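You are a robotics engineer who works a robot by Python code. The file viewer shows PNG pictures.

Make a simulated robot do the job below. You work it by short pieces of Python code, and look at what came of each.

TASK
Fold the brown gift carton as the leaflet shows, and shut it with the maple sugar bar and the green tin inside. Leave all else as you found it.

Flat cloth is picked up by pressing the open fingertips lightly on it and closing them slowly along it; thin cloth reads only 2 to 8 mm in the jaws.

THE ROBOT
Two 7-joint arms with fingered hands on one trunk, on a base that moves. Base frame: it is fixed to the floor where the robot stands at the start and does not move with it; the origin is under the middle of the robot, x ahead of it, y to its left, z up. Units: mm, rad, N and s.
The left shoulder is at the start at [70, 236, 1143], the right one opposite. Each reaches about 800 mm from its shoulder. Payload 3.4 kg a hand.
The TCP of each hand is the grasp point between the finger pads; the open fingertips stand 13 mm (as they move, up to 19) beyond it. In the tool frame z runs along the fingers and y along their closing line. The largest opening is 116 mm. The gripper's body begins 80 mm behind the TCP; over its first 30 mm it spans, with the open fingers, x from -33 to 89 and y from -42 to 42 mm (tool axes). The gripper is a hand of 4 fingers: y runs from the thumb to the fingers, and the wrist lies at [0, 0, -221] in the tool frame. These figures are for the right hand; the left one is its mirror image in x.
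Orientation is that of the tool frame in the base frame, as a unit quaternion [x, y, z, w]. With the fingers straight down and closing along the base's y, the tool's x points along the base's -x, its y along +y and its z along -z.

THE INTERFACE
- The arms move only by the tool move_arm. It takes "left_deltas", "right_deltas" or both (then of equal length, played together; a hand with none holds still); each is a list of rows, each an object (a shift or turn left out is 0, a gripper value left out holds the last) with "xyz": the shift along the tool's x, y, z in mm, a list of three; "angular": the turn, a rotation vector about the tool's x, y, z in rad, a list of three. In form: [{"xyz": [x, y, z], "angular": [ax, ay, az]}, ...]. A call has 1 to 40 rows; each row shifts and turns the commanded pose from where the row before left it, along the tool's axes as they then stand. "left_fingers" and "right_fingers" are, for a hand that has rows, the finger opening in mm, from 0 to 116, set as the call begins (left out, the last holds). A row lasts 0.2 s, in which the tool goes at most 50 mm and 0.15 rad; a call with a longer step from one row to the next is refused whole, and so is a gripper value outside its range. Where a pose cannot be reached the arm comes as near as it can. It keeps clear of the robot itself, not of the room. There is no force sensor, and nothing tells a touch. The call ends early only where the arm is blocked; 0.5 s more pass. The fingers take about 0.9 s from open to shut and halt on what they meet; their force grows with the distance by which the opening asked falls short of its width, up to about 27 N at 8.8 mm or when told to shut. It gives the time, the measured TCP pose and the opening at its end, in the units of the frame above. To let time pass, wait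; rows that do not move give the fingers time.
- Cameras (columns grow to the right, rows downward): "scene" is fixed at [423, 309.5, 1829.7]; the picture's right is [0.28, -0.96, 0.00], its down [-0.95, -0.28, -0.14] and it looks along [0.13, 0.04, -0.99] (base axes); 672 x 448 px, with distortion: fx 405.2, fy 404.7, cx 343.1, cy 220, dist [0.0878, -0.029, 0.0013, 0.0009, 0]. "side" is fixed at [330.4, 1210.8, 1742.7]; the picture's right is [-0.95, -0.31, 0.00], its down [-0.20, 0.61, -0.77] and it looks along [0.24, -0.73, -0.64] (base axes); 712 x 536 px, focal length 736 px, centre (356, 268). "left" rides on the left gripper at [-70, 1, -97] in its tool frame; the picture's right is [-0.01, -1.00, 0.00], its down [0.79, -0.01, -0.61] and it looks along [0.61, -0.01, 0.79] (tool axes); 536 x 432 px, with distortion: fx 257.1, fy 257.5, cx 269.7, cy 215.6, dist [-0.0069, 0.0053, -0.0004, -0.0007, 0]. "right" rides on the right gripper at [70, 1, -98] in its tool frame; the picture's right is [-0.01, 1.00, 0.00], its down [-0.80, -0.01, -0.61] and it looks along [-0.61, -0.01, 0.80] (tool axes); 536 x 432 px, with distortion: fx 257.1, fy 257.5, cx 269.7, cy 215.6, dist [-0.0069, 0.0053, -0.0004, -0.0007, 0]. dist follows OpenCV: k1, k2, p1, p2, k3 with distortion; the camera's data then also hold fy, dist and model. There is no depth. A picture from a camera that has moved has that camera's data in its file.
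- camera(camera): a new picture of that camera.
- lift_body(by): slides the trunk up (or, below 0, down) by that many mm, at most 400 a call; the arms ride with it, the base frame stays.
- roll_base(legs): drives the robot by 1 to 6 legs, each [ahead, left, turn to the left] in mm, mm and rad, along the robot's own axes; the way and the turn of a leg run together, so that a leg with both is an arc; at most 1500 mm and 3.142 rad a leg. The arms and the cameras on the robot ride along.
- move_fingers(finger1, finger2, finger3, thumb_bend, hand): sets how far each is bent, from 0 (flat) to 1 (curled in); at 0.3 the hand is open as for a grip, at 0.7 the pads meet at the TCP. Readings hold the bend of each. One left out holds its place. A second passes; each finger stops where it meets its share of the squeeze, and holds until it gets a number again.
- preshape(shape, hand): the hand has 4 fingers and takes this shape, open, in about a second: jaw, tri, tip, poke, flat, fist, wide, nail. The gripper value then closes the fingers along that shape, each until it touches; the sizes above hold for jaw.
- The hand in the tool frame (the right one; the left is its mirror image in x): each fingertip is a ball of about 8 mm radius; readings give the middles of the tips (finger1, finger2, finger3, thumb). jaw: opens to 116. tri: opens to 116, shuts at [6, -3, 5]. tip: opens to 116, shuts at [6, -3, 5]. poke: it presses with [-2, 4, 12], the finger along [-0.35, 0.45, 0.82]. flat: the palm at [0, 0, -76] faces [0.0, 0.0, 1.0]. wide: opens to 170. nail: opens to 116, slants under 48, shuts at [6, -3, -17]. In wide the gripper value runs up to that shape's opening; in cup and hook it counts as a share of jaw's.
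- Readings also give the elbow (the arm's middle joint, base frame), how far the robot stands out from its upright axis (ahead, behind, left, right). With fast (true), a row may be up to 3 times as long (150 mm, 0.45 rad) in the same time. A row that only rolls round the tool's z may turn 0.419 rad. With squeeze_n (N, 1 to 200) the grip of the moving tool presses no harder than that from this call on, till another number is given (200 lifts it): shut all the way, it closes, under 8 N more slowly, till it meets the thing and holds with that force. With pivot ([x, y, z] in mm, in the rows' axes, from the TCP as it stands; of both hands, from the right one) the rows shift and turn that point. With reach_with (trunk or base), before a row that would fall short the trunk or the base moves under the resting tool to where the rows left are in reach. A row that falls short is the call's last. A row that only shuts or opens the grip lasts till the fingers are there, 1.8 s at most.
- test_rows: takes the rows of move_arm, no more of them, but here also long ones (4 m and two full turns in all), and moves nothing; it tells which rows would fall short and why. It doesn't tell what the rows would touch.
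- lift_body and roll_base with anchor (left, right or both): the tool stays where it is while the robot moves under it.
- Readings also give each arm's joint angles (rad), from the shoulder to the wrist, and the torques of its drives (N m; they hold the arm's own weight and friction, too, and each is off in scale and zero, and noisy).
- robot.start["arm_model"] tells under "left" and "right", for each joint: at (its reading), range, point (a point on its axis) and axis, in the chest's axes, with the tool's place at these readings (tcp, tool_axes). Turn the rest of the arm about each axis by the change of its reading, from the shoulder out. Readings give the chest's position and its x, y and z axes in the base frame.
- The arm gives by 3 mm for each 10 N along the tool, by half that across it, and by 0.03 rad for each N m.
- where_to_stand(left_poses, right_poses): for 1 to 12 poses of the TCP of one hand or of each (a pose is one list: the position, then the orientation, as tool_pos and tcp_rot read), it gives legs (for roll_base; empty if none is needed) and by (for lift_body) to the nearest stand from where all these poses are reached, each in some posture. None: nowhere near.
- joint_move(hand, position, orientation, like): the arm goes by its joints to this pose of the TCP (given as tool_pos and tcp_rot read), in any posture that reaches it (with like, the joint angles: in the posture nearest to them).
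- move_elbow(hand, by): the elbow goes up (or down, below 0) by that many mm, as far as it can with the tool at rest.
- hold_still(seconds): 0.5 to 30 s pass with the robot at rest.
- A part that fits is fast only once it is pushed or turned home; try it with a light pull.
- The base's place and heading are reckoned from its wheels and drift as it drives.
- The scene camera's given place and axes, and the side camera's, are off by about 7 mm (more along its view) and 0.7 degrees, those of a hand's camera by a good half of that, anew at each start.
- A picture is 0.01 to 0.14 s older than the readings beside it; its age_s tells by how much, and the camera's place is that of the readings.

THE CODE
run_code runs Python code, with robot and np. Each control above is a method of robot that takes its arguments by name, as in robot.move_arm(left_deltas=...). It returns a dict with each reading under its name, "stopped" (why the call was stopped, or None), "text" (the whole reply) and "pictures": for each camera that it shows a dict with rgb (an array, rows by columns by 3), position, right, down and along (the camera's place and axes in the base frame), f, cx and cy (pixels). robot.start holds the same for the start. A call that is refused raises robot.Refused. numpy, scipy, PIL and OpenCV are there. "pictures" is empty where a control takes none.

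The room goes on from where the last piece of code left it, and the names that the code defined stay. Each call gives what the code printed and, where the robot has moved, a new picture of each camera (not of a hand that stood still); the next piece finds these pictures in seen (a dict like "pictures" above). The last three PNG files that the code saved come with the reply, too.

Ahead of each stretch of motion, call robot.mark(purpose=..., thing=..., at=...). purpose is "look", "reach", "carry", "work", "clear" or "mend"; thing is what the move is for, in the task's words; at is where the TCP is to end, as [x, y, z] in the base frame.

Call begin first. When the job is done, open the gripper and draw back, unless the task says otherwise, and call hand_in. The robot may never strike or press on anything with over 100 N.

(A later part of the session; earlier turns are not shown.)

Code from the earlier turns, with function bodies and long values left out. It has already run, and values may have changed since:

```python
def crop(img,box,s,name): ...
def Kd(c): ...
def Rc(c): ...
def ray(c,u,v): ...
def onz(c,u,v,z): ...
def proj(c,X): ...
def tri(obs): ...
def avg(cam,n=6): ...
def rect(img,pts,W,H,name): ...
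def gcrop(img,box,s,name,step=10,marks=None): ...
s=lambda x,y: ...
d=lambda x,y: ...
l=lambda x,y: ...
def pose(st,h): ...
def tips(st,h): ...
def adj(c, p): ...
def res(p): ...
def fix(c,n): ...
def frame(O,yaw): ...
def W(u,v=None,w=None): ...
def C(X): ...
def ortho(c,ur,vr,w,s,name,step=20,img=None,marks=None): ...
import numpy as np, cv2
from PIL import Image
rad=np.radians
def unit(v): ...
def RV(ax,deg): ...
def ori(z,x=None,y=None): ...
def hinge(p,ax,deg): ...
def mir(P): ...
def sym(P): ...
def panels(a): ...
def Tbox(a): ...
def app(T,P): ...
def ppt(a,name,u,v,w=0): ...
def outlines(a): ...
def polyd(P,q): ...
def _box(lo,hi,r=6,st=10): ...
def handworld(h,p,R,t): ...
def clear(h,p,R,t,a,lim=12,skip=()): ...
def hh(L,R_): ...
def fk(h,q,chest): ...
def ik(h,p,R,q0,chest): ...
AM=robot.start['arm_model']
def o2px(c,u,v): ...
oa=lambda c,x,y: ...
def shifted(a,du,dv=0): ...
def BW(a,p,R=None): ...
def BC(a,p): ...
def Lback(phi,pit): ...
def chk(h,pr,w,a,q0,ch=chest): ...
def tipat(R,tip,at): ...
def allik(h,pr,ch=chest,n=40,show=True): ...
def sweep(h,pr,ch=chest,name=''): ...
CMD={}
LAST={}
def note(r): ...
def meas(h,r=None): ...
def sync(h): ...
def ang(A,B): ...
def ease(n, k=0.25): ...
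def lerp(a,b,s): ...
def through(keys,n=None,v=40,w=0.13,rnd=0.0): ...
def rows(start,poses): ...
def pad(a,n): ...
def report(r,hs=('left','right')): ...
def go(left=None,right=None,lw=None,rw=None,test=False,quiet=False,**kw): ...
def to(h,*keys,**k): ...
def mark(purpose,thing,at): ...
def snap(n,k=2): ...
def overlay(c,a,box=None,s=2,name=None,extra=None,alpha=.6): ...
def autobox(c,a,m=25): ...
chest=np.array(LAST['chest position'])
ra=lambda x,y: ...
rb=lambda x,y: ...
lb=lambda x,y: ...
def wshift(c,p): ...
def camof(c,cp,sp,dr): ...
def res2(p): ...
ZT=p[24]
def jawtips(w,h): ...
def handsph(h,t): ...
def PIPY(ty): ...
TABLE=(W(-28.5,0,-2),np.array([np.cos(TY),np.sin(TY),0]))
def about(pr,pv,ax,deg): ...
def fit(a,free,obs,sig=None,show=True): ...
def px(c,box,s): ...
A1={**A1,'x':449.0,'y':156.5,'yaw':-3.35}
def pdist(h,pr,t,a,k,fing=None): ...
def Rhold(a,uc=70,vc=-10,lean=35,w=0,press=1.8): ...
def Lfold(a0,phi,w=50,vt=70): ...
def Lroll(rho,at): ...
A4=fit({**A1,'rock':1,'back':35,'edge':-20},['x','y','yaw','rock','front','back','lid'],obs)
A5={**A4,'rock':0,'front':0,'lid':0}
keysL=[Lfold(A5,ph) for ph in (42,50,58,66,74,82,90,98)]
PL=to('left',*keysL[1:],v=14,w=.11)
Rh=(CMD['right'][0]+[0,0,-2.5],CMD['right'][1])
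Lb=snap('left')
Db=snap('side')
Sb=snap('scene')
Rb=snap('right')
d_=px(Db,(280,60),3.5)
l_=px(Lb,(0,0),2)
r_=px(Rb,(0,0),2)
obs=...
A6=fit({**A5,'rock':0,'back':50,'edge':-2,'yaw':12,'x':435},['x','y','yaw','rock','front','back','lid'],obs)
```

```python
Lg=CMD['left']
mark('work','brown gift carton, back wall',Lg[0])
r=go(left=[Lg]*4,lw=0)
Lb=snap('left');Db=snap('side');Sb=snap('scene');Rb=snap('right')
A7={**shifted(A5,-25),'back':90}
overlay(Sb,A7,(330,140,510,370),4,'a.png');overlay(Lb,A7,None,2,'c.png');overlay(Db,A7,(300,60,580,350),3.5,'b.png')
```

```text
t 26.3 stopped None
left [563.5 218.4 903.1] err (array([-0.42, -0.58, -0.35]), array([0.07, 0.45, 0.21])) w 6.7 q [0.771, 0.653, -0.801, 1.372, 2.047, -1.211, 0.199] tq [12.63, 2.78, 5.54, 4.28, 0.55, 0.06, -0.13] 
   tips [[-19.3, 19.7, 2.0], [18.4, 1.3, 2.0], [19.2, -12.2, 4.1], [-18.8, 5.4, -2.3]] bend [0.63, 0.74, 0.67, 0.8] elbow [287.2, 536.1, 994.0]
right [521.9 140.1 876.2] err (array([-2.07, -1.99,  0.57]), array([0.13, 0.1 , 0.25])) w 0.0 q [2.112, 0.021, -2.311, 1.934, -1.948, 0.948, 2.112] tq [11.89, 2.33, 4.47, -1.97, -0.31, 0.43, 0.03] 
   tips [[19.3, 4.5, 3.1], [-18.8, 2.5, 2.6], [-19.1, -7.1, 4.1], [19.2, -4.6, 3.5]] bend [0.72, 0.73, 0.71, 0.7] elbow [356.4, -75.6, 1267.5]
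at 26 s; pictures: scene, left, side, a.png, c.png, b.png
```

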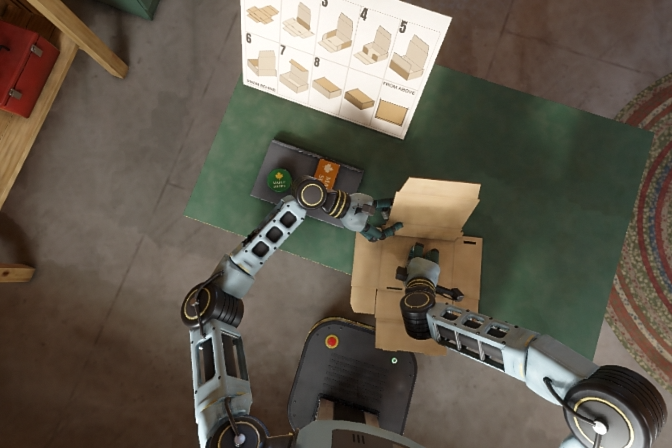

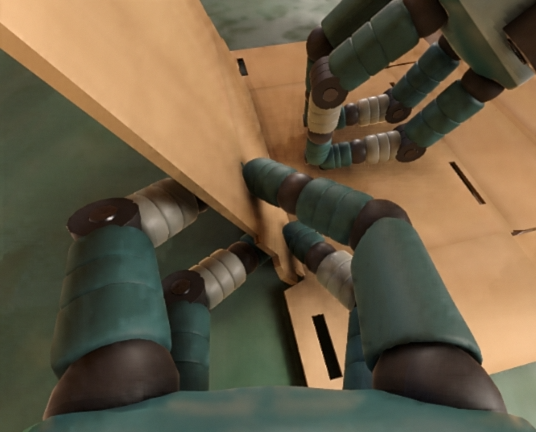

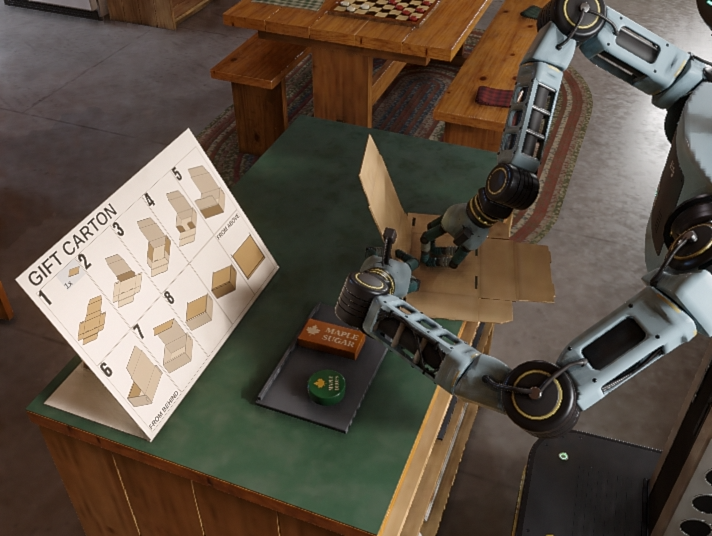

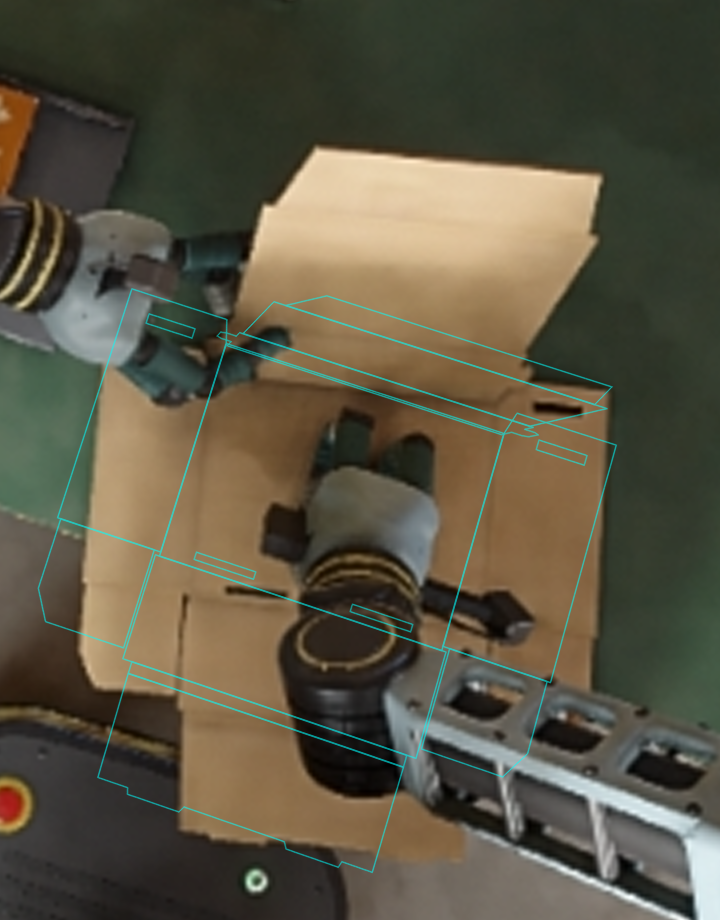

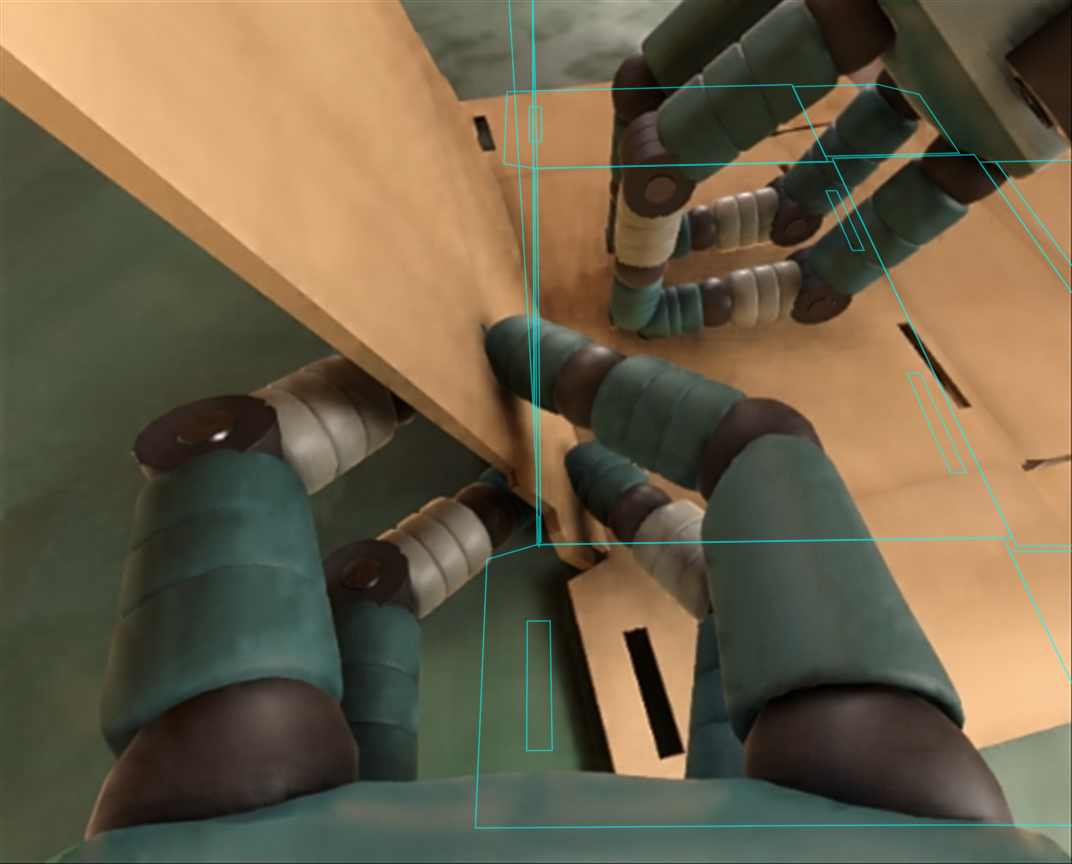

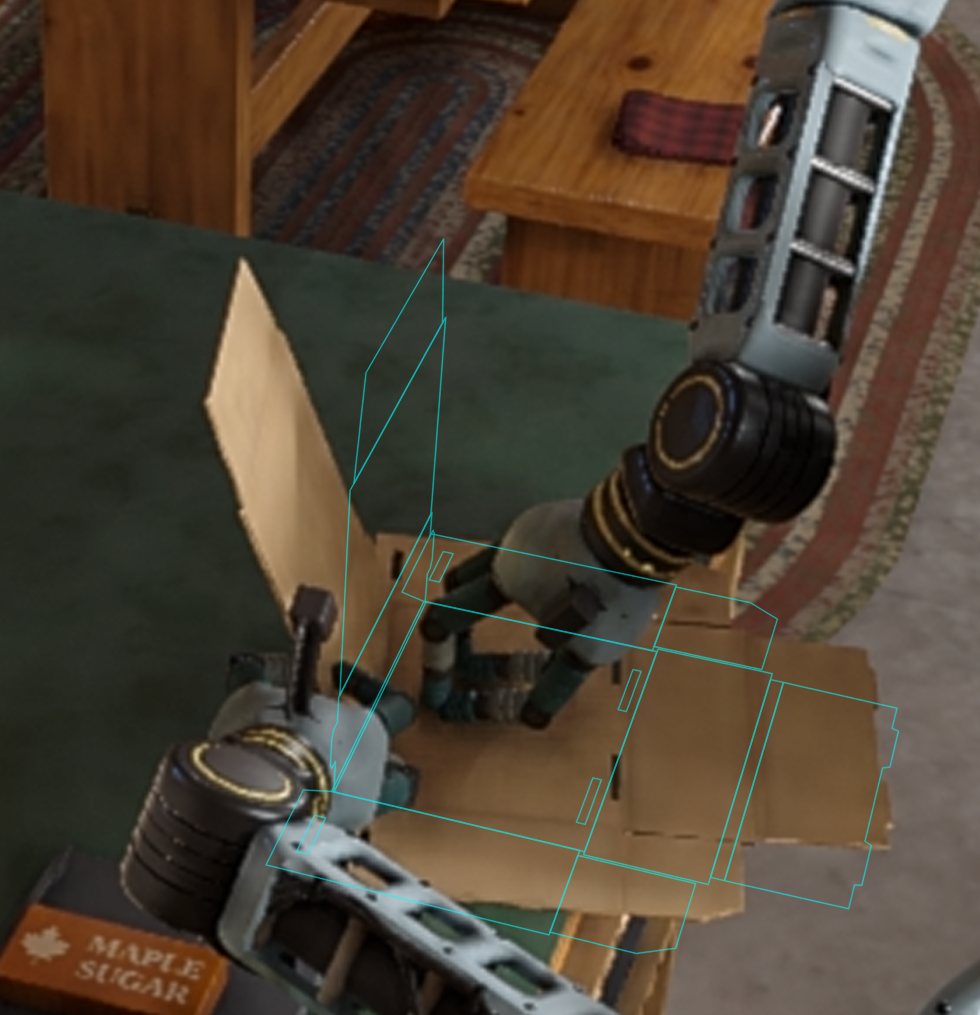

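```python
d_=px(Db,(300,60),3.5);l_=px(Lb,(0,0),2);s_=px(Sb,(330,140),4)
obs=[d_('tuckL',205,403),d_('tuckR',241,257),d_('sRb',376,534),d_('ssR',397,565),d_('slotL',615,777),d_('inL',888,846),d_('inR',865,649),d_('eL',744,908),
 s_('tuckL',315,147),s_('tuckR',602,174),s_('lidL',262,206),s_('lidR',599,236),s_('sRb',609,386),s_('ssR',558,408),s_('slotL',256,592),s_('inL',180,829),s_('inR',463,861),s_('eL',91,688),s_('FL',186,594),
 l_('ssL',653,693),l_('ssR',484,133),l_('slotL',934,365),l_('sLb0',568,583)]
A7=fit({**A6,'back':67},['x','y','yaw','rock','front','back','lid'],obs)
Tw=Tbox(A7)@panels(A7)['back'];print(app(np.linalg.inv(Tw),tips(LAST,'left')))
def T4(pr): T=np.eye(4);T[:3,:3]=pr[1];T[:3,3]=pr[0];return T
def PR4(T): return T[:3,3].copy(),T[:3,:3].copy()
GL=np.linalg.inv(Tw)@T4(CMD['left'])
def Lat(a): return PR4(Tbox(a)@panels(a)['back']@GL)
tL=np.array(LAST['left_fingertips'])
for ph in (80,90,100,105,110):
    a={**A7,'rock':0,'back':ph};print(ph,clear('left',*Lat(a),tL,a,10),clear('right',*CMD['right'],0,a))
```

```text
{'x': '433.7+-0.5', 'y': '131.4+-0.6', 'yaw': '10.4+-0.1', 'rock': '0.4+-0.3', 'front': '-0.2+-0.7', 'back': '65.2+-3.8', 'lid': '4.5+-5.1'} cam shifts [ 0.2 -0.1 -0.  -0.1  0.1  0.  -0.2 -0.1 -0.5]
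[('tuckL', [0.5, -1.3]), ('tuckR', [-0.4, -0.1]), ('sRb', [-0.5, -0.1]), ('ssR', [-0.4, 0.1]), ('slotL', [0.1, 0.2]), ('inL', [0.4, 0.4]), ('inR', [0.5, -0.1]), ('eL', [0.0, 0.5]), ('tuckL', [0.3, -0.0]), ('tuckR', [-0.1, -0.1]), ('lidL', [-0.0, -0.4]), ('lidR', [-0.1, 0.1]), ('sRb', [-0.0, 0.9]), ('ssR', [-0.0, 0.2]), ('slotL', [0.1, 0.1]), ('inL', [-0.3, -0.0]), ('inR', [0.4, -0.1]), ('eL', [0.6, -0.4]), ('FL', [0.1, -0.2]), ('ssL', [0.4, 0.3]), ('ssR', [0.1, 0.9]), ('slotL', [0.1, -0.6]), ('sLb0', [-1.3, -0.2])]
[[195.3  48.7  -3.7]
 [157.6  67.   -5.6]
 [150.4  68.5   5.9]
 [190.7  56.    8.6]]
80 ['back:f1t -5.7(out)', 'lid:f1t -6.1(out)'] ['base:f1t -4.1(in)', 'TABLE:f1t -2.1']
90 ['back:f1t -5.7(out)', 'lid:f1t -6.1(out)'] ['base:f1t -4.1(in)', 'TABLE:f1t -2.1']
100 ['base:f3t 9.5(in)', 'back:f1t -5.7(out)', 'lid:f1t -6.1(out)', 'sL:f3p 9.8(in)'] ['base:f1t -4.1(in)', 'back:f3p 7.6(in)', 'lid:f3p 1.6(in)', 'TABLE:f1t -2.1']
105 ['base:f3t 8.6(in)', 'back:f1t -5.7(out)', 'lid:f1t -6.1(out)', 'sL:f3p 6.6(in)', 'TABLE:f3p 8.6'] ['base:f1t -4.1(in)', 'back:f3m 3.4(in)', 'lid:f3p -5.2(in)', 'TABLE:f1t -2.1']
110 ['base:f3t 7.5(in)', 'back:f1t -5.7(out)', 'lid:f1t -6.1(out)', 'sL:f3p 3.3(in)', 'TABLE:f3p 5.3'] ['base:f1t -4.1(in)', 'back:f3m -0.9(in)', 'lid:f3p -12.0(in)', 'TABLE:f1t -2.1']
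at 26 s; pictures: none, as the robot has not moved
```

```python
AF=dict(x=384.2,y=150.,z=ZT,yaw=-3.45);print(BC(AF,TABLE[0]))
def side_ori(h,sig,p=23):
    s=-1 if h=='right' else 1
    er=np.array([0,s*np.cos(rad(sig)),np.sin(rad(sig))]);eu=np.array([1.,0,0])
    z=np.cos(rad(p))*eu-np.sin(rad(p))*er;c=np.sin(rad(p))*eu+np.cos(rad(p))*er
    return ori(z,x=c if h=='right' else -c)
def Sgrip(h,a,sig,u=12,r_=41,p=23,off=0):
    s=-1 if h=='right' else 1;k='sR' if h=='right' else 'sL'
    at=app(panels({k:sig})[k],[u,s*(86+r_),-1+off]);return BW(a,at,side_ori(h,sig,p))
Rg=Sgrip('right',AF,0)
Rwait=(Rg[0]-Rg[1][:,2]*62+Tbox(AF)[:3,:3]@[0,-42,12],Rg[1])
print(BC(AF,Rwait[0]),Rwait[0])
R0_=CMD['right']
k1=(R0_[0]+[-38,-5,42],R0_[1]);k2=lerp(R0_,Rwait,.6);k2=(np.array([410,10,945.]),k2[1])
PR=to('right',k1,k2,Rwait,v=38,rnd=1)
aL=[{**A7,'rock':0,'back':ph} for ph in np.linspace(A7['back'],108,8)]
PL=[CMD['left']]*2+to('left',*[Lat(a) for a in aL[1:]],w=.1)
print(len(PR),len(PL))
ph=np.r_[[A7['back']]*2,A7['back']+(108-A7['back'])*ease(len(PL)-2)]
for i,R_ in enumerate(PR):
    a={**A7,'rock':0,'back':ph[min(i,len(ph)-1)]};print(i,R_[0].round(),clear('right',*R_,20,a,15))
print(clear('right',*Rwait,24,{**AF,'back':90},30))
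go(left=PL,right=PR,test=True)
for sg in (0,45,90): print(clear('right',*Sgrip('right',AF,sg),20,{**AF,'back':90,'sR':sg},9))
with np.printoptions(precision=2):
    q=np.array(LAST['right_joint angles'])
    for R_ in PR[::2]+[Sgrip('right',AF,sg) for sg in (0,30,60,90)]:
        q,e=ik('right',*R_,q,chest);print(q,round(e,1),fk('right',q,chest)[2][3].round())
```

```text
[37.9  9.8 -2. ]
[ -45.1 -193.2   11. ] [327.6 -40.2 874. ]
12 11
0 [516. 141. 884.] ['base:f1t -1.5(in)', 'TABLE:f1t 0.5']
1 [501. 138. 901.] []
2 [479. 123. 918.] []
3 [464. 100. 926.] []
4 [449.  75. 931.] []
5 [434.  50. 936.] []
6 [418.  25. 940.] []
7 [399.   5. 933.] []
8 [375. -11. 915.] []
9 [351. -26. 894.] []
10 [335. -35. 881.] []
11 [328. -40. 874.] []
['eR:f2t 18.6(out)']
12 rows: right hand would fall short: row 6, 7, 8, 9, 10, 11, 12 (row 6: joint 4 at its end (1 is at the shoulder); short by 30.0 mm and 0.122 rad; another posture of the arm reaches the last pose; with reach_with the robot looks for a place from which the rows are in reach)
left fingertips at the last pose, as now bent (base frame): [[537.0, 200.0, 925.0], [547.0, 221.0, 889.0], [538.0, 221.0, 879.0], [525.0, 205.0, 916.0]]
right fingertips at the last pose, as now bent (base frame): [[336.0, -58.0, 870.0], [324.0, -22.0, 872.0], [324.0, -22.0, 881.0], [337.0, -58.0, 879.0]]
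['eR:body 7.4(out)', 'TABLE:f1t 5.8']
['eR:body 7.4(out)']
['sR:f3t 9.0(in)', 'eR:body 7.4(out)']
[ 2.13  0.03 -2.3   1.95 -1.93  0.96  2.1 ] 0.0 [ 354.  -72. 1273.]
[ 2.26  0.11 -2.26  2.18 -1.98  1.02  2.22] 0.0 [ 335.  -94. 1303.]
[ 2.19  0.31 -2.32  2.51 -2.46  1.31  2.41] 2.2 [ 341. -148. 1282.]
[ 2.01 -0.02 -2.56  2.51 -2.75  1.79  2.8 ] 54.4 [ 369.  -64. 1239.]
[ 1.91 -0.29 -2.57  2.51 -2.52  2.01  3.  ] 81.4 [ 362.    8. 1207.]
[ 1.86 -0.4  -2.57  2.51 -2.41  2.01  3.  ] 126.3 [ 354.   36. 1192.]
[ 1.92 -0.38 -2.57  2.51 -2.57  2.01  3.  ] 94.5 [ 353.   31. 1205.]
[ 1.93 -0.4  -2.57  2.51 -2.53  1.98  2.57] 59.9 [ 350.   35. 1207.]
[ 1.99 -0.4  -2.57  2.51 -2.5   1.88  2.09] 24.8 [ 346.   35. 1221.]
[ 1.99 -0.24 -2.41  2.51 -2.39  1.86  1.41] 0.3 [ 359.   -2. 1230.]
at 26 s; pictures: scene, side
```

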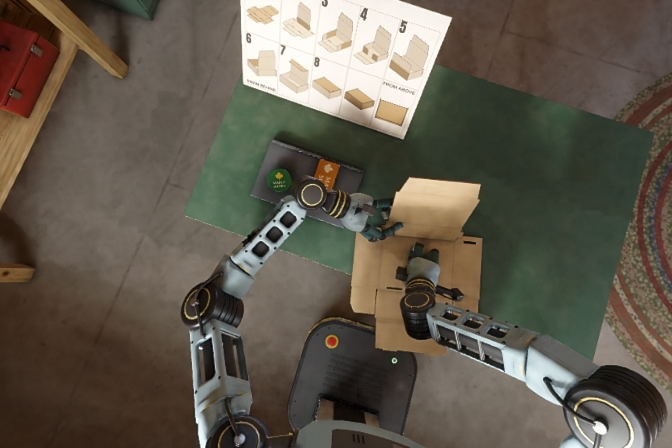

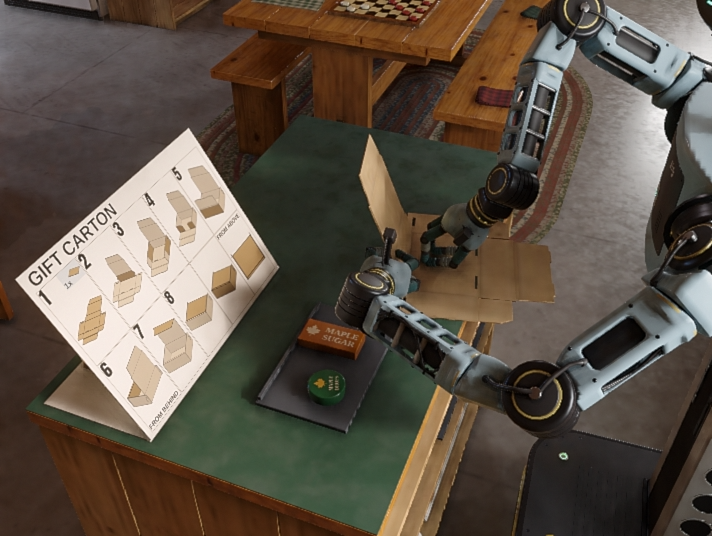

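```python
for uv in [(648,215),(652,250),(665,130),(690,330)]:
    rr=ray(Db,*uv);t=(200-Db['position'][1])/rr[1];print(uv,Db['position']+t*rr)
def margin(h,q):
    lo,hi=np.array(AM[h]['range']).T;return np.min(np.minimum(q-lo,hi-q))
def track(h,poses,q0,ch):
    q=q0;out=[]
    for pr in poses:
        q,e=ik(h,*pr,q,ch);out.append((q,e))
    return out
for dx,dz in ((0,0),(0,130),(-80,0),(-80,80)):
    ch=chest+[dx,0,dz];print('---',dx,dz)
    for p_ in (25,):
        S=allik('right',Sgrip('right',AF,0,p=p_),ch,n=14,show=False)
        for q in S:
            if q[1]>1.57: continue
            T_=track('right',[Sgrip('right',AF,sg,p=p_) for sg in (30,60,90)],q,ch)
            with np.printoptions(precision=2): print(q,fk('right',q,ch)[2][3].round(),'->',T_[-1][0],fk('right',T_[-1][0],ch)[2][3].round(),round(T_[-1][1]))
Image.fromarray(cv2.resize(Db['rgb'][0:536,480:712],None,fx=2,fy=2)).save('a.png')
```

```text
(648, 215) [ 184.8  200.  1082. ]
(652, 250) [ 163.2  200.  1019. ]
(665, 130) [ 197.6  200.  1226. ]
(690, 330) [ 65.7 200.  872.1]
--- 0 0
[-0.97  0.17 -0.16  2.29  2.62 -0.29  0.47] [ -95. -128.  967.] -> [-0.75  0.06 -0.81  2.51  1.96  0.92 -0.86] [-61. -80. 929.] 2
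[-0.97  0.17 -0.16  2.29  2.62 -0.29  0.47] [ -95. -128.  967.] -> [-0.75  0.06 -0.81  2.51  1.96  0.92 -0.86] [-61. -80. 929.] 2
[-0.75  0.78 -0.49  2.29 -1.95 -0.54 -0.99] [  -9. -267.  975.] -> [-1.15 -0.4  -0.47  2.48 -2.86  0.18 -2.43] [-103.   33. 1019.] 49
[-0.21  1.1  -1.09  2.29 -1.61 -0.94 -1.11] [  94. -318.  996.] -> [ 0.91  0.59 -1.89  2.51 -0.43 -2.01 -3.  ] [ 298. -215.  988.] 9
[ 0.46  1.14 -1.79  2.29 -1.47 -1.21 -1.1 ] [ 168. -322. 1015.] -> [ 0.91  0.59 -1.89  2.51 -0.43 -2.01 -3.  ] [ 298. -215.  988.] 9
[-0.96  0.21 -0.17  2.29 -0.41  0.27 -2.77] [ -93. -137.  966.] -> [ 0.91  0.59 -1.89  2.51 -0.43 -2.01 -3.  ] [ 298. -215.  988.] 9
[-0.92  0.42 -0.26  2.29  0.43  0.28  2.76] [ -71. -191.  967.] -> [-0.86 -0.05 -0.78  2.51 -1.2  -0.8   2.22] [-81. -52. 950.] 2
[-0.99  0.01 -0.1   2.29 -0.93  0.39 -2.33] [-101.  -86.  969.] -> [ 0.91  0.59 -1.89  2.51 -0.43 -2.01 -3.  ] [ 298. -215.  988.] 9
[-1.   -0.15 -0.04  2.29 -1.17  0.52 -2.16] [-101.  -43.  973.] -> [ 0.91  0.59 -1.89  2.51 -0.43 -2.01 -3.  ] [ 298. -215.  988.] 9
[ 0.95  1.01 -2.32  2.29  1.8   1.44  2.08] [ 232. -307. 1032.] -> [ 0.25  0.59 -1.4   2.51  2.33  1.77 -0.32] [ 177. -214.  909.] 2
--- 0 130
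[-0.75  0.02 -0.09  1.73  2.62 -0.63  0.38] [ -53.  -87. 1053.] -> [-0.87 -0.11 -0.51  2.13  1.71  0.47 -0.47] [ -79.  -40. 1080.] 0
[-0.75 -0.16  0.04  1.73  2.32 -0.73  0.57] [ -52.  -44. 1056.] -> [-0.84 -0.07 -0.53  2.13  1.73  0.52 -0.45] [ -75.  -53. 1074.] 0
[-0.22  0.79 -1.07  1.73 -1.97 -0.94 -0.75] [  79. -262. 1064.] -> [ 0.73  0.56 -2.    2.13 -0.59 -1.81 -2.8 ] [ 266. -208. 1081.] 0
[-0.1   0.83 -1.24  1.73 -1.87 -1.02 -0.78] [ 102. -269. 1068.] -> [ 0.73  0.55 -2.    2.13 -0.59 -1.81 -2.8 ] [ 267. -207. 1081.] 0
[ 0.17  0.86 -1.57  1.73 -1.7  -1.17 -0.82] [ 145. -274. 1075.] -> [ 0.73  0.55 -2.01  2.13 -0.58 -1.81 -2.79] [ 268. -207. 1082.] 0
[ 0.24  0.86 -1.66  1.73 -1.65 -1.22 -0.82] [ 158. -273. 1077.] -> [ 0.73  0.55 -2.01  2.13 -0.58 -1.81 -2.79] [ 268. -207. 1082.] 0
[ 0.3   0.85 -1.74  1.73 -1.62 -1.26 -0.83] [ 168. -272. 1079.] -> [ 0.74  0.55 -2.01  2.13 -0.58 -1.81 -2.79] [ 268. -207. 1082.] 0
[ 0.67  0.74 -2.22  1.73 -1.37 -1.51 -0.81] [ 234. -252. 1092.] -> [ 0.74  0.55 -2.02  2.13 -0.58 -1.82 -2.79] [ 270. -206. 1083.] 0
[ 0.75  0.69 -2.33  1.73 -1.31 -1.58 -0.79] [ 250. -243. 1095.] -> [ 0.75  0.55 -2.02  2.13 -0.58 -1.82 -2.79] [ 270. -206. 1083.] 0
[-0.75  0.01 -0.08  1.73 -0.54  0.64 -2.75] [ -53.  -85. 1053.] -> [ 0.72  0.56 -1.99  2.13 -0.59 -1.8  -2.8 ] [ 265. -208. 1080.] 0
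[-0.6   0.49 -0.51  1.73  0.54  0.64  2.75] [  -7. -201. 1053.] -> [-0.89 -0.15 -0.49  2.13 -1.44 -0.43  2.66] [ -81.  -31. 1085.] 0
[-0.75 -0.15  0.04  1.73 -0.82  0.73 -2.57] [ -52.  -45. 1056.] -> [ 0.72  0.56 -1.99  2.13 -0.59 -1.8  -2.8 ] [ 265. -208. 1080.] 0
--- -80 0
[-0.61  0.36 -0.26  2.17 -2.62 -0.09 -0.39] [ -94. -175.  915.] -> [-0.86 -0.4  -0.32  2.4  -2.86  0.33 -2.31] [-138.   30.  960.] 63
[-0.26  0.9  -0.74  2.17 -1.51 -0.61 -1.16] [   5. -287.  958.] -> [ 1.34  0.56 -1.99  2.38 -0.01 -1.84 -2.76] [ 268. -209. 1076.] 0
[-0.02  1.01 -1.01  2.17 -1.42 -0.78 -1.13] [  44. -305.  977.] -> [ 1.34  0.56 -1.99  2.38 -0.01 -1.84 -2.76] [ 268. -209. 1076.] 0
[ 0.15  1.06 -1.2   2.17 -1.38 -0.86 -1.11] [  65. -310.  988.] -> [ 1.34  0.56 -2.    2.38 -0.01 -1.84 -2.76] [ 268. -208. 1076.] 0
[ 0.35  1.08 -1.42  2.17 -1.34 -0.95 -1.09] [  89. -314. 1000.] -> [ 1.34  0.56 -2.    2.38 -0.   -1.84 -2.76] [ 269. -208. 1076.] 0
[ 0.41  1.09 -1.48  2.17 -1.33 -0.98 -1.08] [  95. -314. 1004.] -> [ 1.34  0.56 -2.    2.38 -0.   -1.84 -2.76] [ 269. -208. 1076.] 0
[ 0.81  1.06 -1.92  2.17 -1.24 -1.15 -1.02] [ 139. -311. 1027.] -> [ 1.73  0.33 -2.29  2.38  0.3  -1.78 -2.37] [ 297. -153. 1168.] 0
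[ 1.09  0.98 -2.23  2.17 -1.16 -1.29 -0.96] [ 176. -300. 1048.] -> [ 1.76  0.3  -2.31  2.38  0.32 -1.77 -2.33] [ 298. -146. 1176.] 0
[ 1.17  0.94 -2.32  2.17 -1.13 -1.34 -0.94] [ 188. -294. 1056.] -> [ 1.77  0.3  -2.31  2.38  0.33 -1.77 -2.33] [ 298. -146. 1177.] 0
[ 0.01  1.02 -1.05  2.17  1.73  0.79  2.02] [  48. -306.  979.] -> [ 0.39  0.59 -1.22  2.38  2.61  1.64 -0.32] [ 134. -215.  923.] 0
--- -80 80
[-0.58  0.12 -0.16  1.86  2.61 -0.35  0.51] [ -93. -114.  980.] -> [-0.33  0.22 -0.71  2.17  2.22  1.01 -0.61] [ -34. -127.  959.] 0
[ 0.11  0.89 -1.23  1.86 -1.63 -0.87 -0.88] [  62. -281. 1032.] -> [ 1.08  0.56 -2.01  2.17 -0.26 -1.73 -2.76] [ 243. -208. 1096.] 0
[ 0.13  0.9  -1.25  1.86 -1.61 -0.89 -0.89] [  66. -282. 1034.] -> [ 1.08  0.56 -2.01  2.17 -0.26 -1.73 -2.76] [ 243. -208. 1096.] 0
[ 0.31  0.92 -1.47  1.86 -1.53 -0.99 -0.89] [  92. -286. 1044.] -> [ 1.08  0.55 -2.01  2.17 -0.25 -1.73 -2.76] [ 244. -207. 1097.] 0
[ 0.36  0.92 -1.53  1.86 -1.5  -1.02 -0.88] [  99. -286. 1047.] -> [ 1.08  0.55 -2.01  2.17 -0.25 -1.73 -2.76] [ 244. -207. 1097.] 0
[ 0.87  0.83 -2.14  1.86 -1.27 -1.32 -0.82] [ 176. -271. 1080.] -> [ 1.23  0.48 -2.15  2.17 -0.15 -1.76 -2.62] [ 265. -191. 1124.] 0
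[ 1.01  0.75 -2.33  1.86 -1.18 -1.42 -0.78] [ 202. -258. 1092.] -> [ 1.28  0.45 -2.19  2.17 -0.1  -1.76 -2.57] [ 272. -184. 1134.] 0
[ 1.01  0.75 -2.33  1.86 -1.18 -1.42 -0.78] [ 202. -258. 1092.] -> [ 1.28  0.45 -2.19  2.17 -0.1  -1.76 -2.57] [ 272. -184. 1134.] 0
[-0.58  0.11 -0.15  1.86 -0.57  0.36 -2.6 ] [ -94. -111.  980.] -> [ 1.07  0.56 -2.    2.17 -0.26 -1.73 -2.77] [ 242. -208. 1096.] 0
[-0.57  0.18 -0.2   1.86 -0.36  0.33 -2.76] [ -90. -128.  980.] -> [ 1.07  0.56 -2.    2.17 -0.26 -1.73 -2.77] [ 242. -208. 1096.] 0
[-0.57  0.18 -0.2   1.86 -0.36  0.33 -2.76] [ -90. -128.  980.] -> [ 1.07  0.56 -2.    2.17 -0.26 -1.73 -2.77] [ 242. -208. 1096.] 0
[-0.6  -0.01 -0.07  1.86 -0.86  0.43 -2.38] [-98. -80. 980.] -> [ 1.07  0.56 -2.    2.17 -0.26 -1.73 -2.77] [ 242. -208. 1096.] 0
[-0.6  -0.08 -0.03  1.86 -1.    0.48 -2.29] [-98. -63. 982.] -> [ 1.07  0.56 -2.    2.17 -0.26 -1.73 -2.77] [ 242. -208. 1096.] 0
at 26 s; pictures: a.png
```

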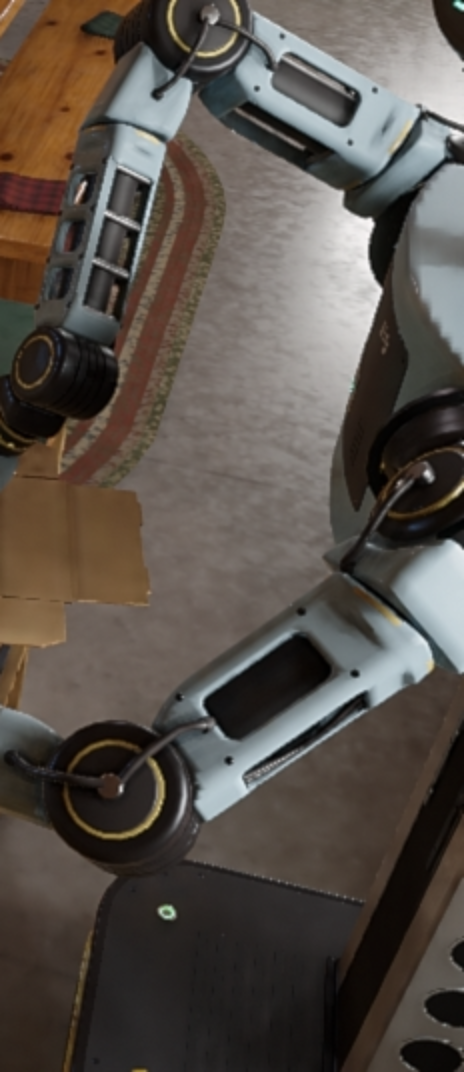

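```python
RHold=ori([0,0,-1],x=[-1,0,0])
Rwait=BW(AF,[18,8,62],RHold)
R0_=CMD['right']
k1=lerp(R0_,Rwait,.25);k1=(R0_[0]+[-40,0,42],k1[1])
PR=to('right',k1,Rwait,v=38,w=.14,rnd=.7)
aL=[{**A7,'rock':0,'back':ph} for ph in np.linspace(A7['back'],109,8)]
n0=3;PL=[CMD['left']]*n0+to('left',*[Lat(a) for a in aL[1:]],n=max(9,len(PR)-n0))
print(len(PR),len(PL))
ph=np.r_[[A7['back']]*n0,A7['back']+(109-A7['back'])*ease(len(PL)-n0)]
for i,R_ in enumerate(pad(PR,len(PL))):
    a={**A7,'rock':0,'back':ph[min(i,len(ph)-1)]};w_=min(116,26*(i+1));print(i,R_[0].round(),round(ph[i]),clear('right',*R_,w_,a,15),hh((*PL[i],tL),(*R_,w_)))
print(clear('right',*Rwait,116,{**AF,'back':95},30))
go(left=PL,right=PR,test=True);
```

```text
15 15
0 [520. 142. 879.] 65 ['base:f1t -7.7(in)', 'TABLE:f1t -5.7'] (47.3, 'f4t', 'f3m')
1 [513. 142. 887.] 65 ['base:f1t -7.3(in)', 'TABLE:f1t -5.3'] (48.2, 'f4t', 'f3d')
2 [503. 142. 898.] 65 ['base:f1t -2.4(in)', 'TABLE:f1t -0.4'] (52.4, 'f4t', 'f3t')
3 [490. 142. 911.] 67 ['base:f1t 6.1(in)', 'front:f1t 7.9(in)', 'TABLE:f1t 8.1'] (64.5, 'f4t', 'f3t')
4 [479. 143. 918.] 69 ['base:f1t 13.0(in)', 'front:f1t 12.4(in)', 'TABLE:f1t 14.4'] (75.8, 'f4t', 'f3t')
5 [470. 145. 919.] 74 [] (82.5, 'f4p', 'f2m')
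6 [461. 146. 920.] 78 [] (75.7, 'f4p', 'f2m')
7 [452. 148. 921.] 83 [] (69.3, 'f4p', 'f2m')
8 [444. 149. 921.] 87 [] (63.5, 'f4p', 'f2d')
9 [435. 151. 922.] 92 [] (57.9, 'f4p', 'f2d')
10 [426. 153. 923.] 96 [] (53.1, 'f4p', 'f2t')
11 [417. 154. 924.] 100 [] (43.2, 'cam', 'f2p')
12 [410. 156. 924.] 105 [] (34.8, 'cam', 'f2p')
13 [405. 156. 925.] 108 [] (30.7, 'cam', 'f2p')
14 [403. 157. 925.] 109 ['tuck:bbox 10.9(in)'] (29.3, 'cam', 'f2p')
[]
15 rows: every row is in reach
left fingertips at the last pose, as now bent (base frame): [[536.0, 200.0, 924.0], [547.0, 221.0, 889.0], [538.0, 220.0, 879.0], [524.0, 205.0, 916.0]]
right fingertips at the last pose, as now bent (base frame): [[383.0, 161.0, 922.0], [421.0, 157.0, 922.0], [420.0, 148.0, 921.0], [383.0, 152.0, 921.0]]
at 26 s; pictures: scene, side
```

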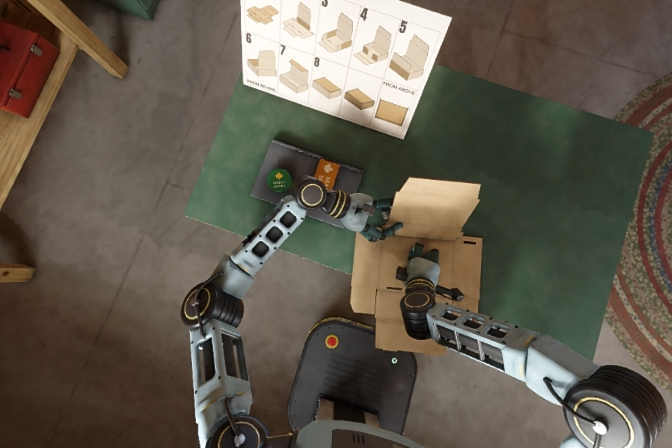

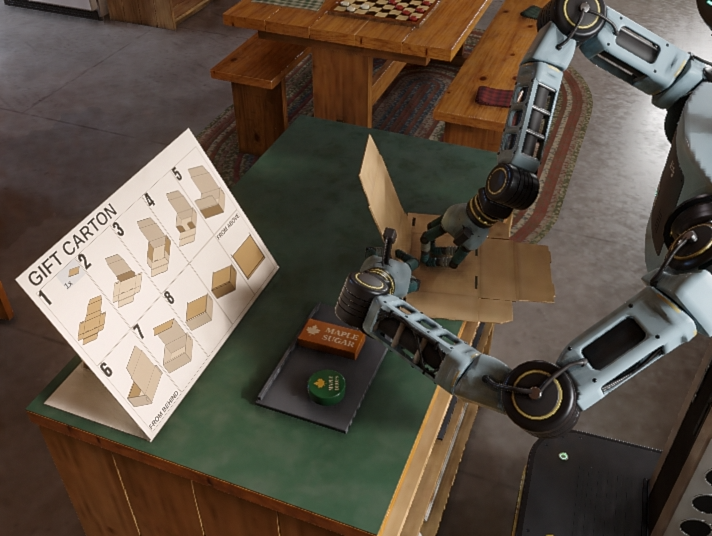

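```python
Rwait=BW(AF,[10,2,62],RHold)
k1=lerp(R0_,Rwait,.22);k1=(R0_[0]+[-35,0,45],k1[1])
PR=to('right',k1,Rwait,v=38,w=.14,rnd=.7)
mark('work','brown gift carton, back wall',PL[-1][0])
r=go(left=PL,right=PR)
Lb=snap('left');Db=snap('side');Sb=snap('scene');Rb=snap('right')
A8={**A7,'rock':0,'back':109,'lid':0}
overlay(Sb,A8,(330,140,510,370),4,'a.png');overlay(Rb,A8,None,2,'c.png');overlay(Db,A8,(340,60,620,350),3.5,'b.png')
```

```text
t 29.8 stopped None
left [532.2 214.4 900.9] err (array([-0.99,  1.05,  0.7 ]), array([-0.03,  0.41,  0.17])) w 6.6 q [0.51, 0.885, -0.747, 1.887, 1.751, -0.733, -0.168] tq [9.1, 3.99, 5.42, 4.78, 0.32, 0.16, -0.07] 
   tips [[-19.0, 18.1, 2.4], [18.7, 2.0, 2.6], [19.2, -12.2, 4.1], [-18.8, 5.4, -2.3]] bend [0.64, 0.73, 0.68, 0.8] elbow [221.3, 584.5, 985.1]
right [393.9 150.9 925.9] err (array([-0.4 , -0.49,  0.86]), array([0.12, 0.11, 0.24])) w 0.0 q [2.328, 0.108, -2.203, 1.972, -0.916, 0.918, 3.007] tq [11.08, 2.16, 4.4, -3.23, 0.0, -0.04, 0.0] 
   tips [[19.3, 4.5, 3.1], [-18.8, 2.5, 2.6], [-19.1, -7.1, 4.1], [19.2, -4.6, 3.5]] bend [0.72, 0.73, 0.71, 0.7] elbow [323.2, -96.1, 1317.6]
at 30 s; pictures: scene, right, left, side, a.png, c.png, b.png
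```

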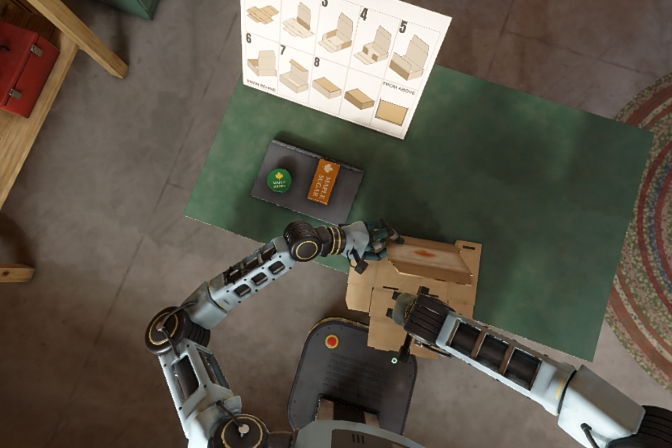

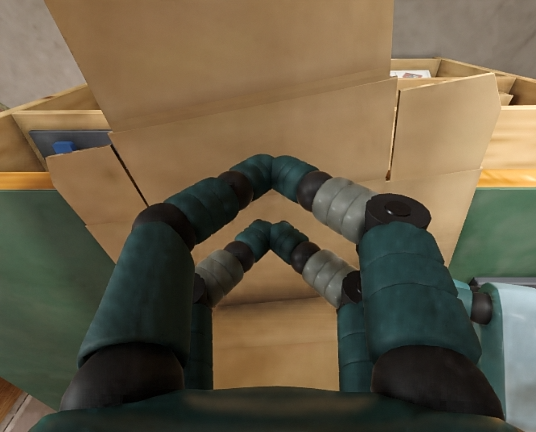

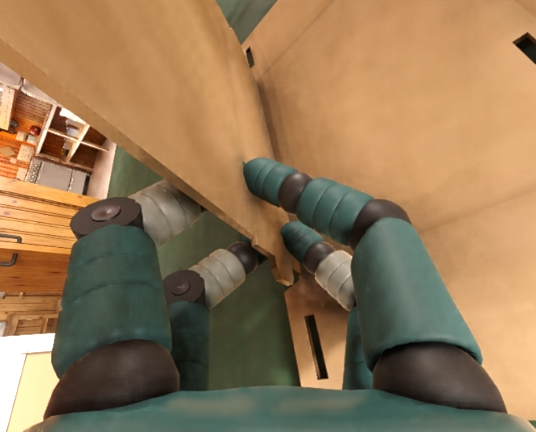

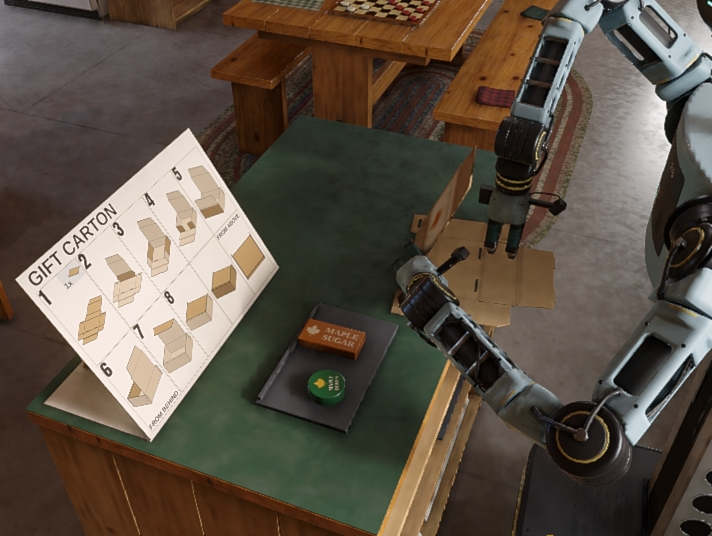

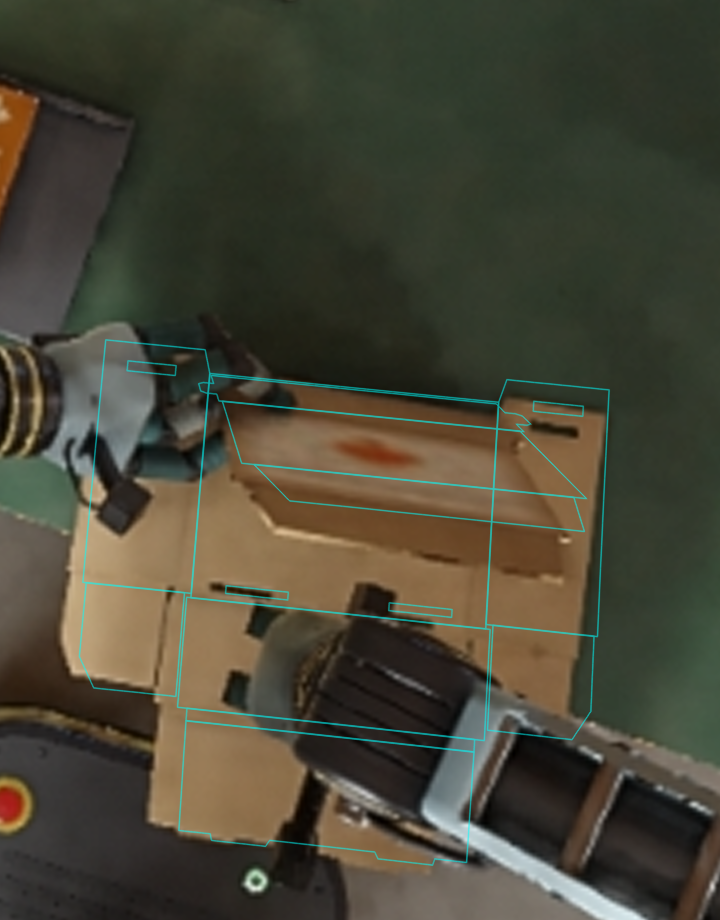

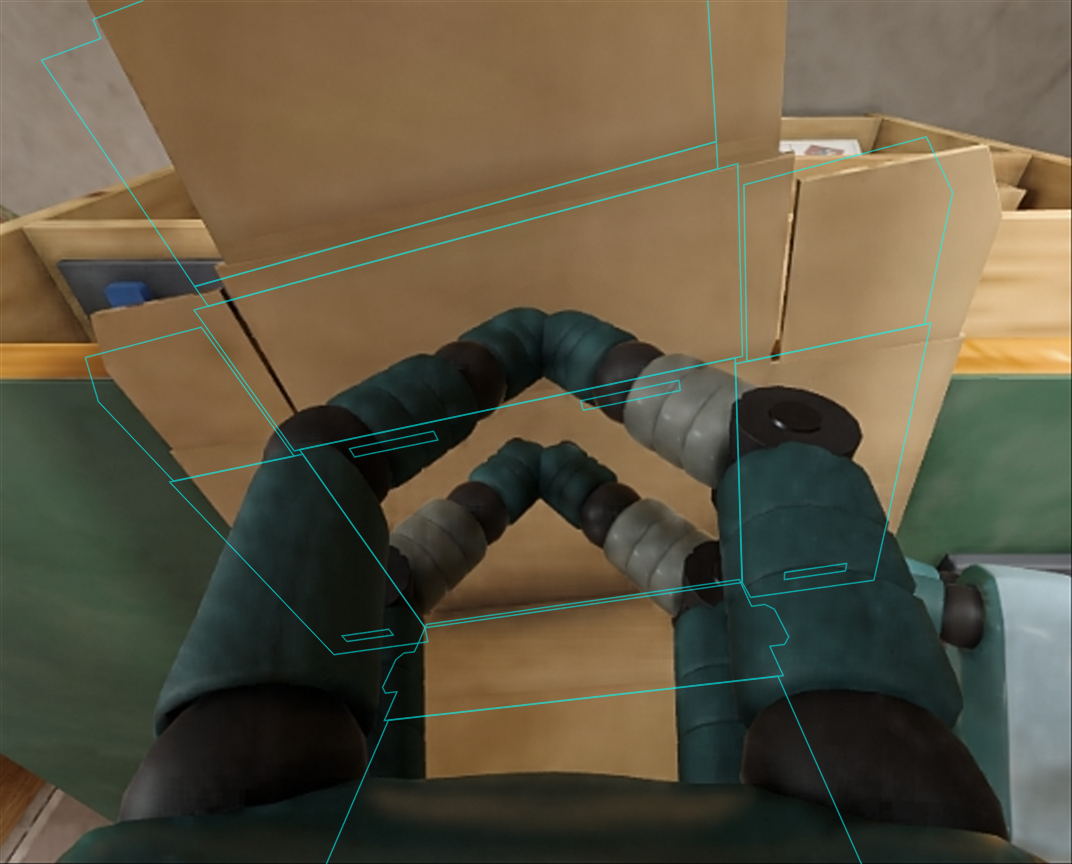

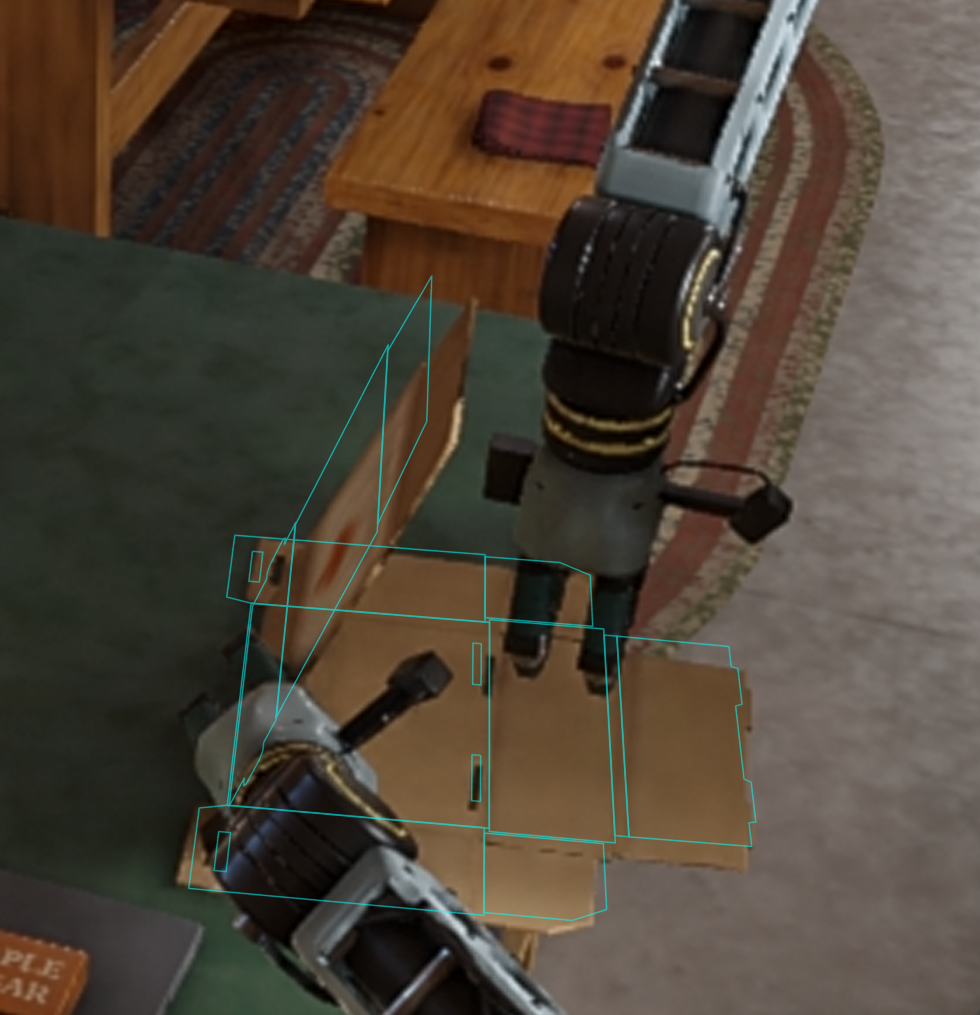

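```python
d_=px(Db,(340,60),3.5);l_=px(Lb,(0,0),1);s_=px(Sb,(330,140),4);r_=px(Rb,(0,0),2)
obs=[d_('tuckR',474,300),d_('ssR',277,570),d_('slotL',474,791),d_('inL',747,868),d_('sLb',177,882),d_('eL',594,924),
 s_('tuckL',274,531),s_('tuckR',563,580),s_('lidR',572,538),s_('sRb',604,412),s_('ssR',555,429),s_('slotL',240,589),s_('inL',147,821),s_('eL',72,674),s_('FL',173,589),
 l_('ssL',316,347),l_('ssR',250,56),r_('FL',776,359),r_('eL',989,147),r_('eR',93,314),r_('frL',794,152),r_('frR',215,265),r_('sLf',964,336),r_('sRf',170,452),l_('backL',251,244)]
A8=fit({**A8,'yaw':6},['x','y','yaw','rock','front','back','lid'],obs,sig={'lid':3})
overlay(Lb,A8,None,2,'a.png')
Tw=Tbox(A8)@panels(A8)['back'];print(app(np.linalg.inv(Tw),tips(LAST,'left')))
```

```text
{'x': '428.5+-0.5', 'y': '139.8+-0.7', 'yaw': '6.4+-0.1', 'rock': '-0.3+-0.4', 'front': '-1.4+-1.0', 'back': '111.5+-0.5', 'lid': '2.1+-0.7'} cam shifts [ 0.1 -0.2  0.1  0.  -0.1  0.1  0.2  0.9  1.  -1.4  2.2  1.4]
[('tuckR', [0.4, -0.8]), ('ssR', [0.0, -0.1]), ('slotL', [0.6, -0.6]), ('inL', [0.0, 1.4]), ('sLb', [-0.5, 1.3]), ('eL', [-0.3, 0.5]), ('tuckL', [-0.8, -0.6]), ('tuckR', [-0.4, -0.1]), ('lidR', [-0.6, 0.2]), ('sRb', [0.9, 0.5]), ('ssR', [0.1, 0.1]), ('slotL', [0.4, 0.6]), ('inL', [0.2, -0.0]), ('eL', [0.2, -0.1]), ('FL', [-0.3, -0.5]), ('ssL', [0.1, -2.5]), ('ssR', [-0.6, -0.4]), ('FL', [0.3, 0.2]), ('eL', [-1.8, -1.3]), ('eR', [-0.6, 0.1]), ('frL', [1.4, 0.7]), ('frR', [0.7, 1.0]), ('sLf', [-0.3, -1.8]), ('sRf', [-0.2, -0.1]), ('backL', [0.2, 0.9])]
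[[196.1  49.1  -5.4]
 [159.6  67.8  -6.9]
 [153.1  69.2   5.8]
 [193.2  55.6   6.1]]
at 30 s; pictures: a.png
```

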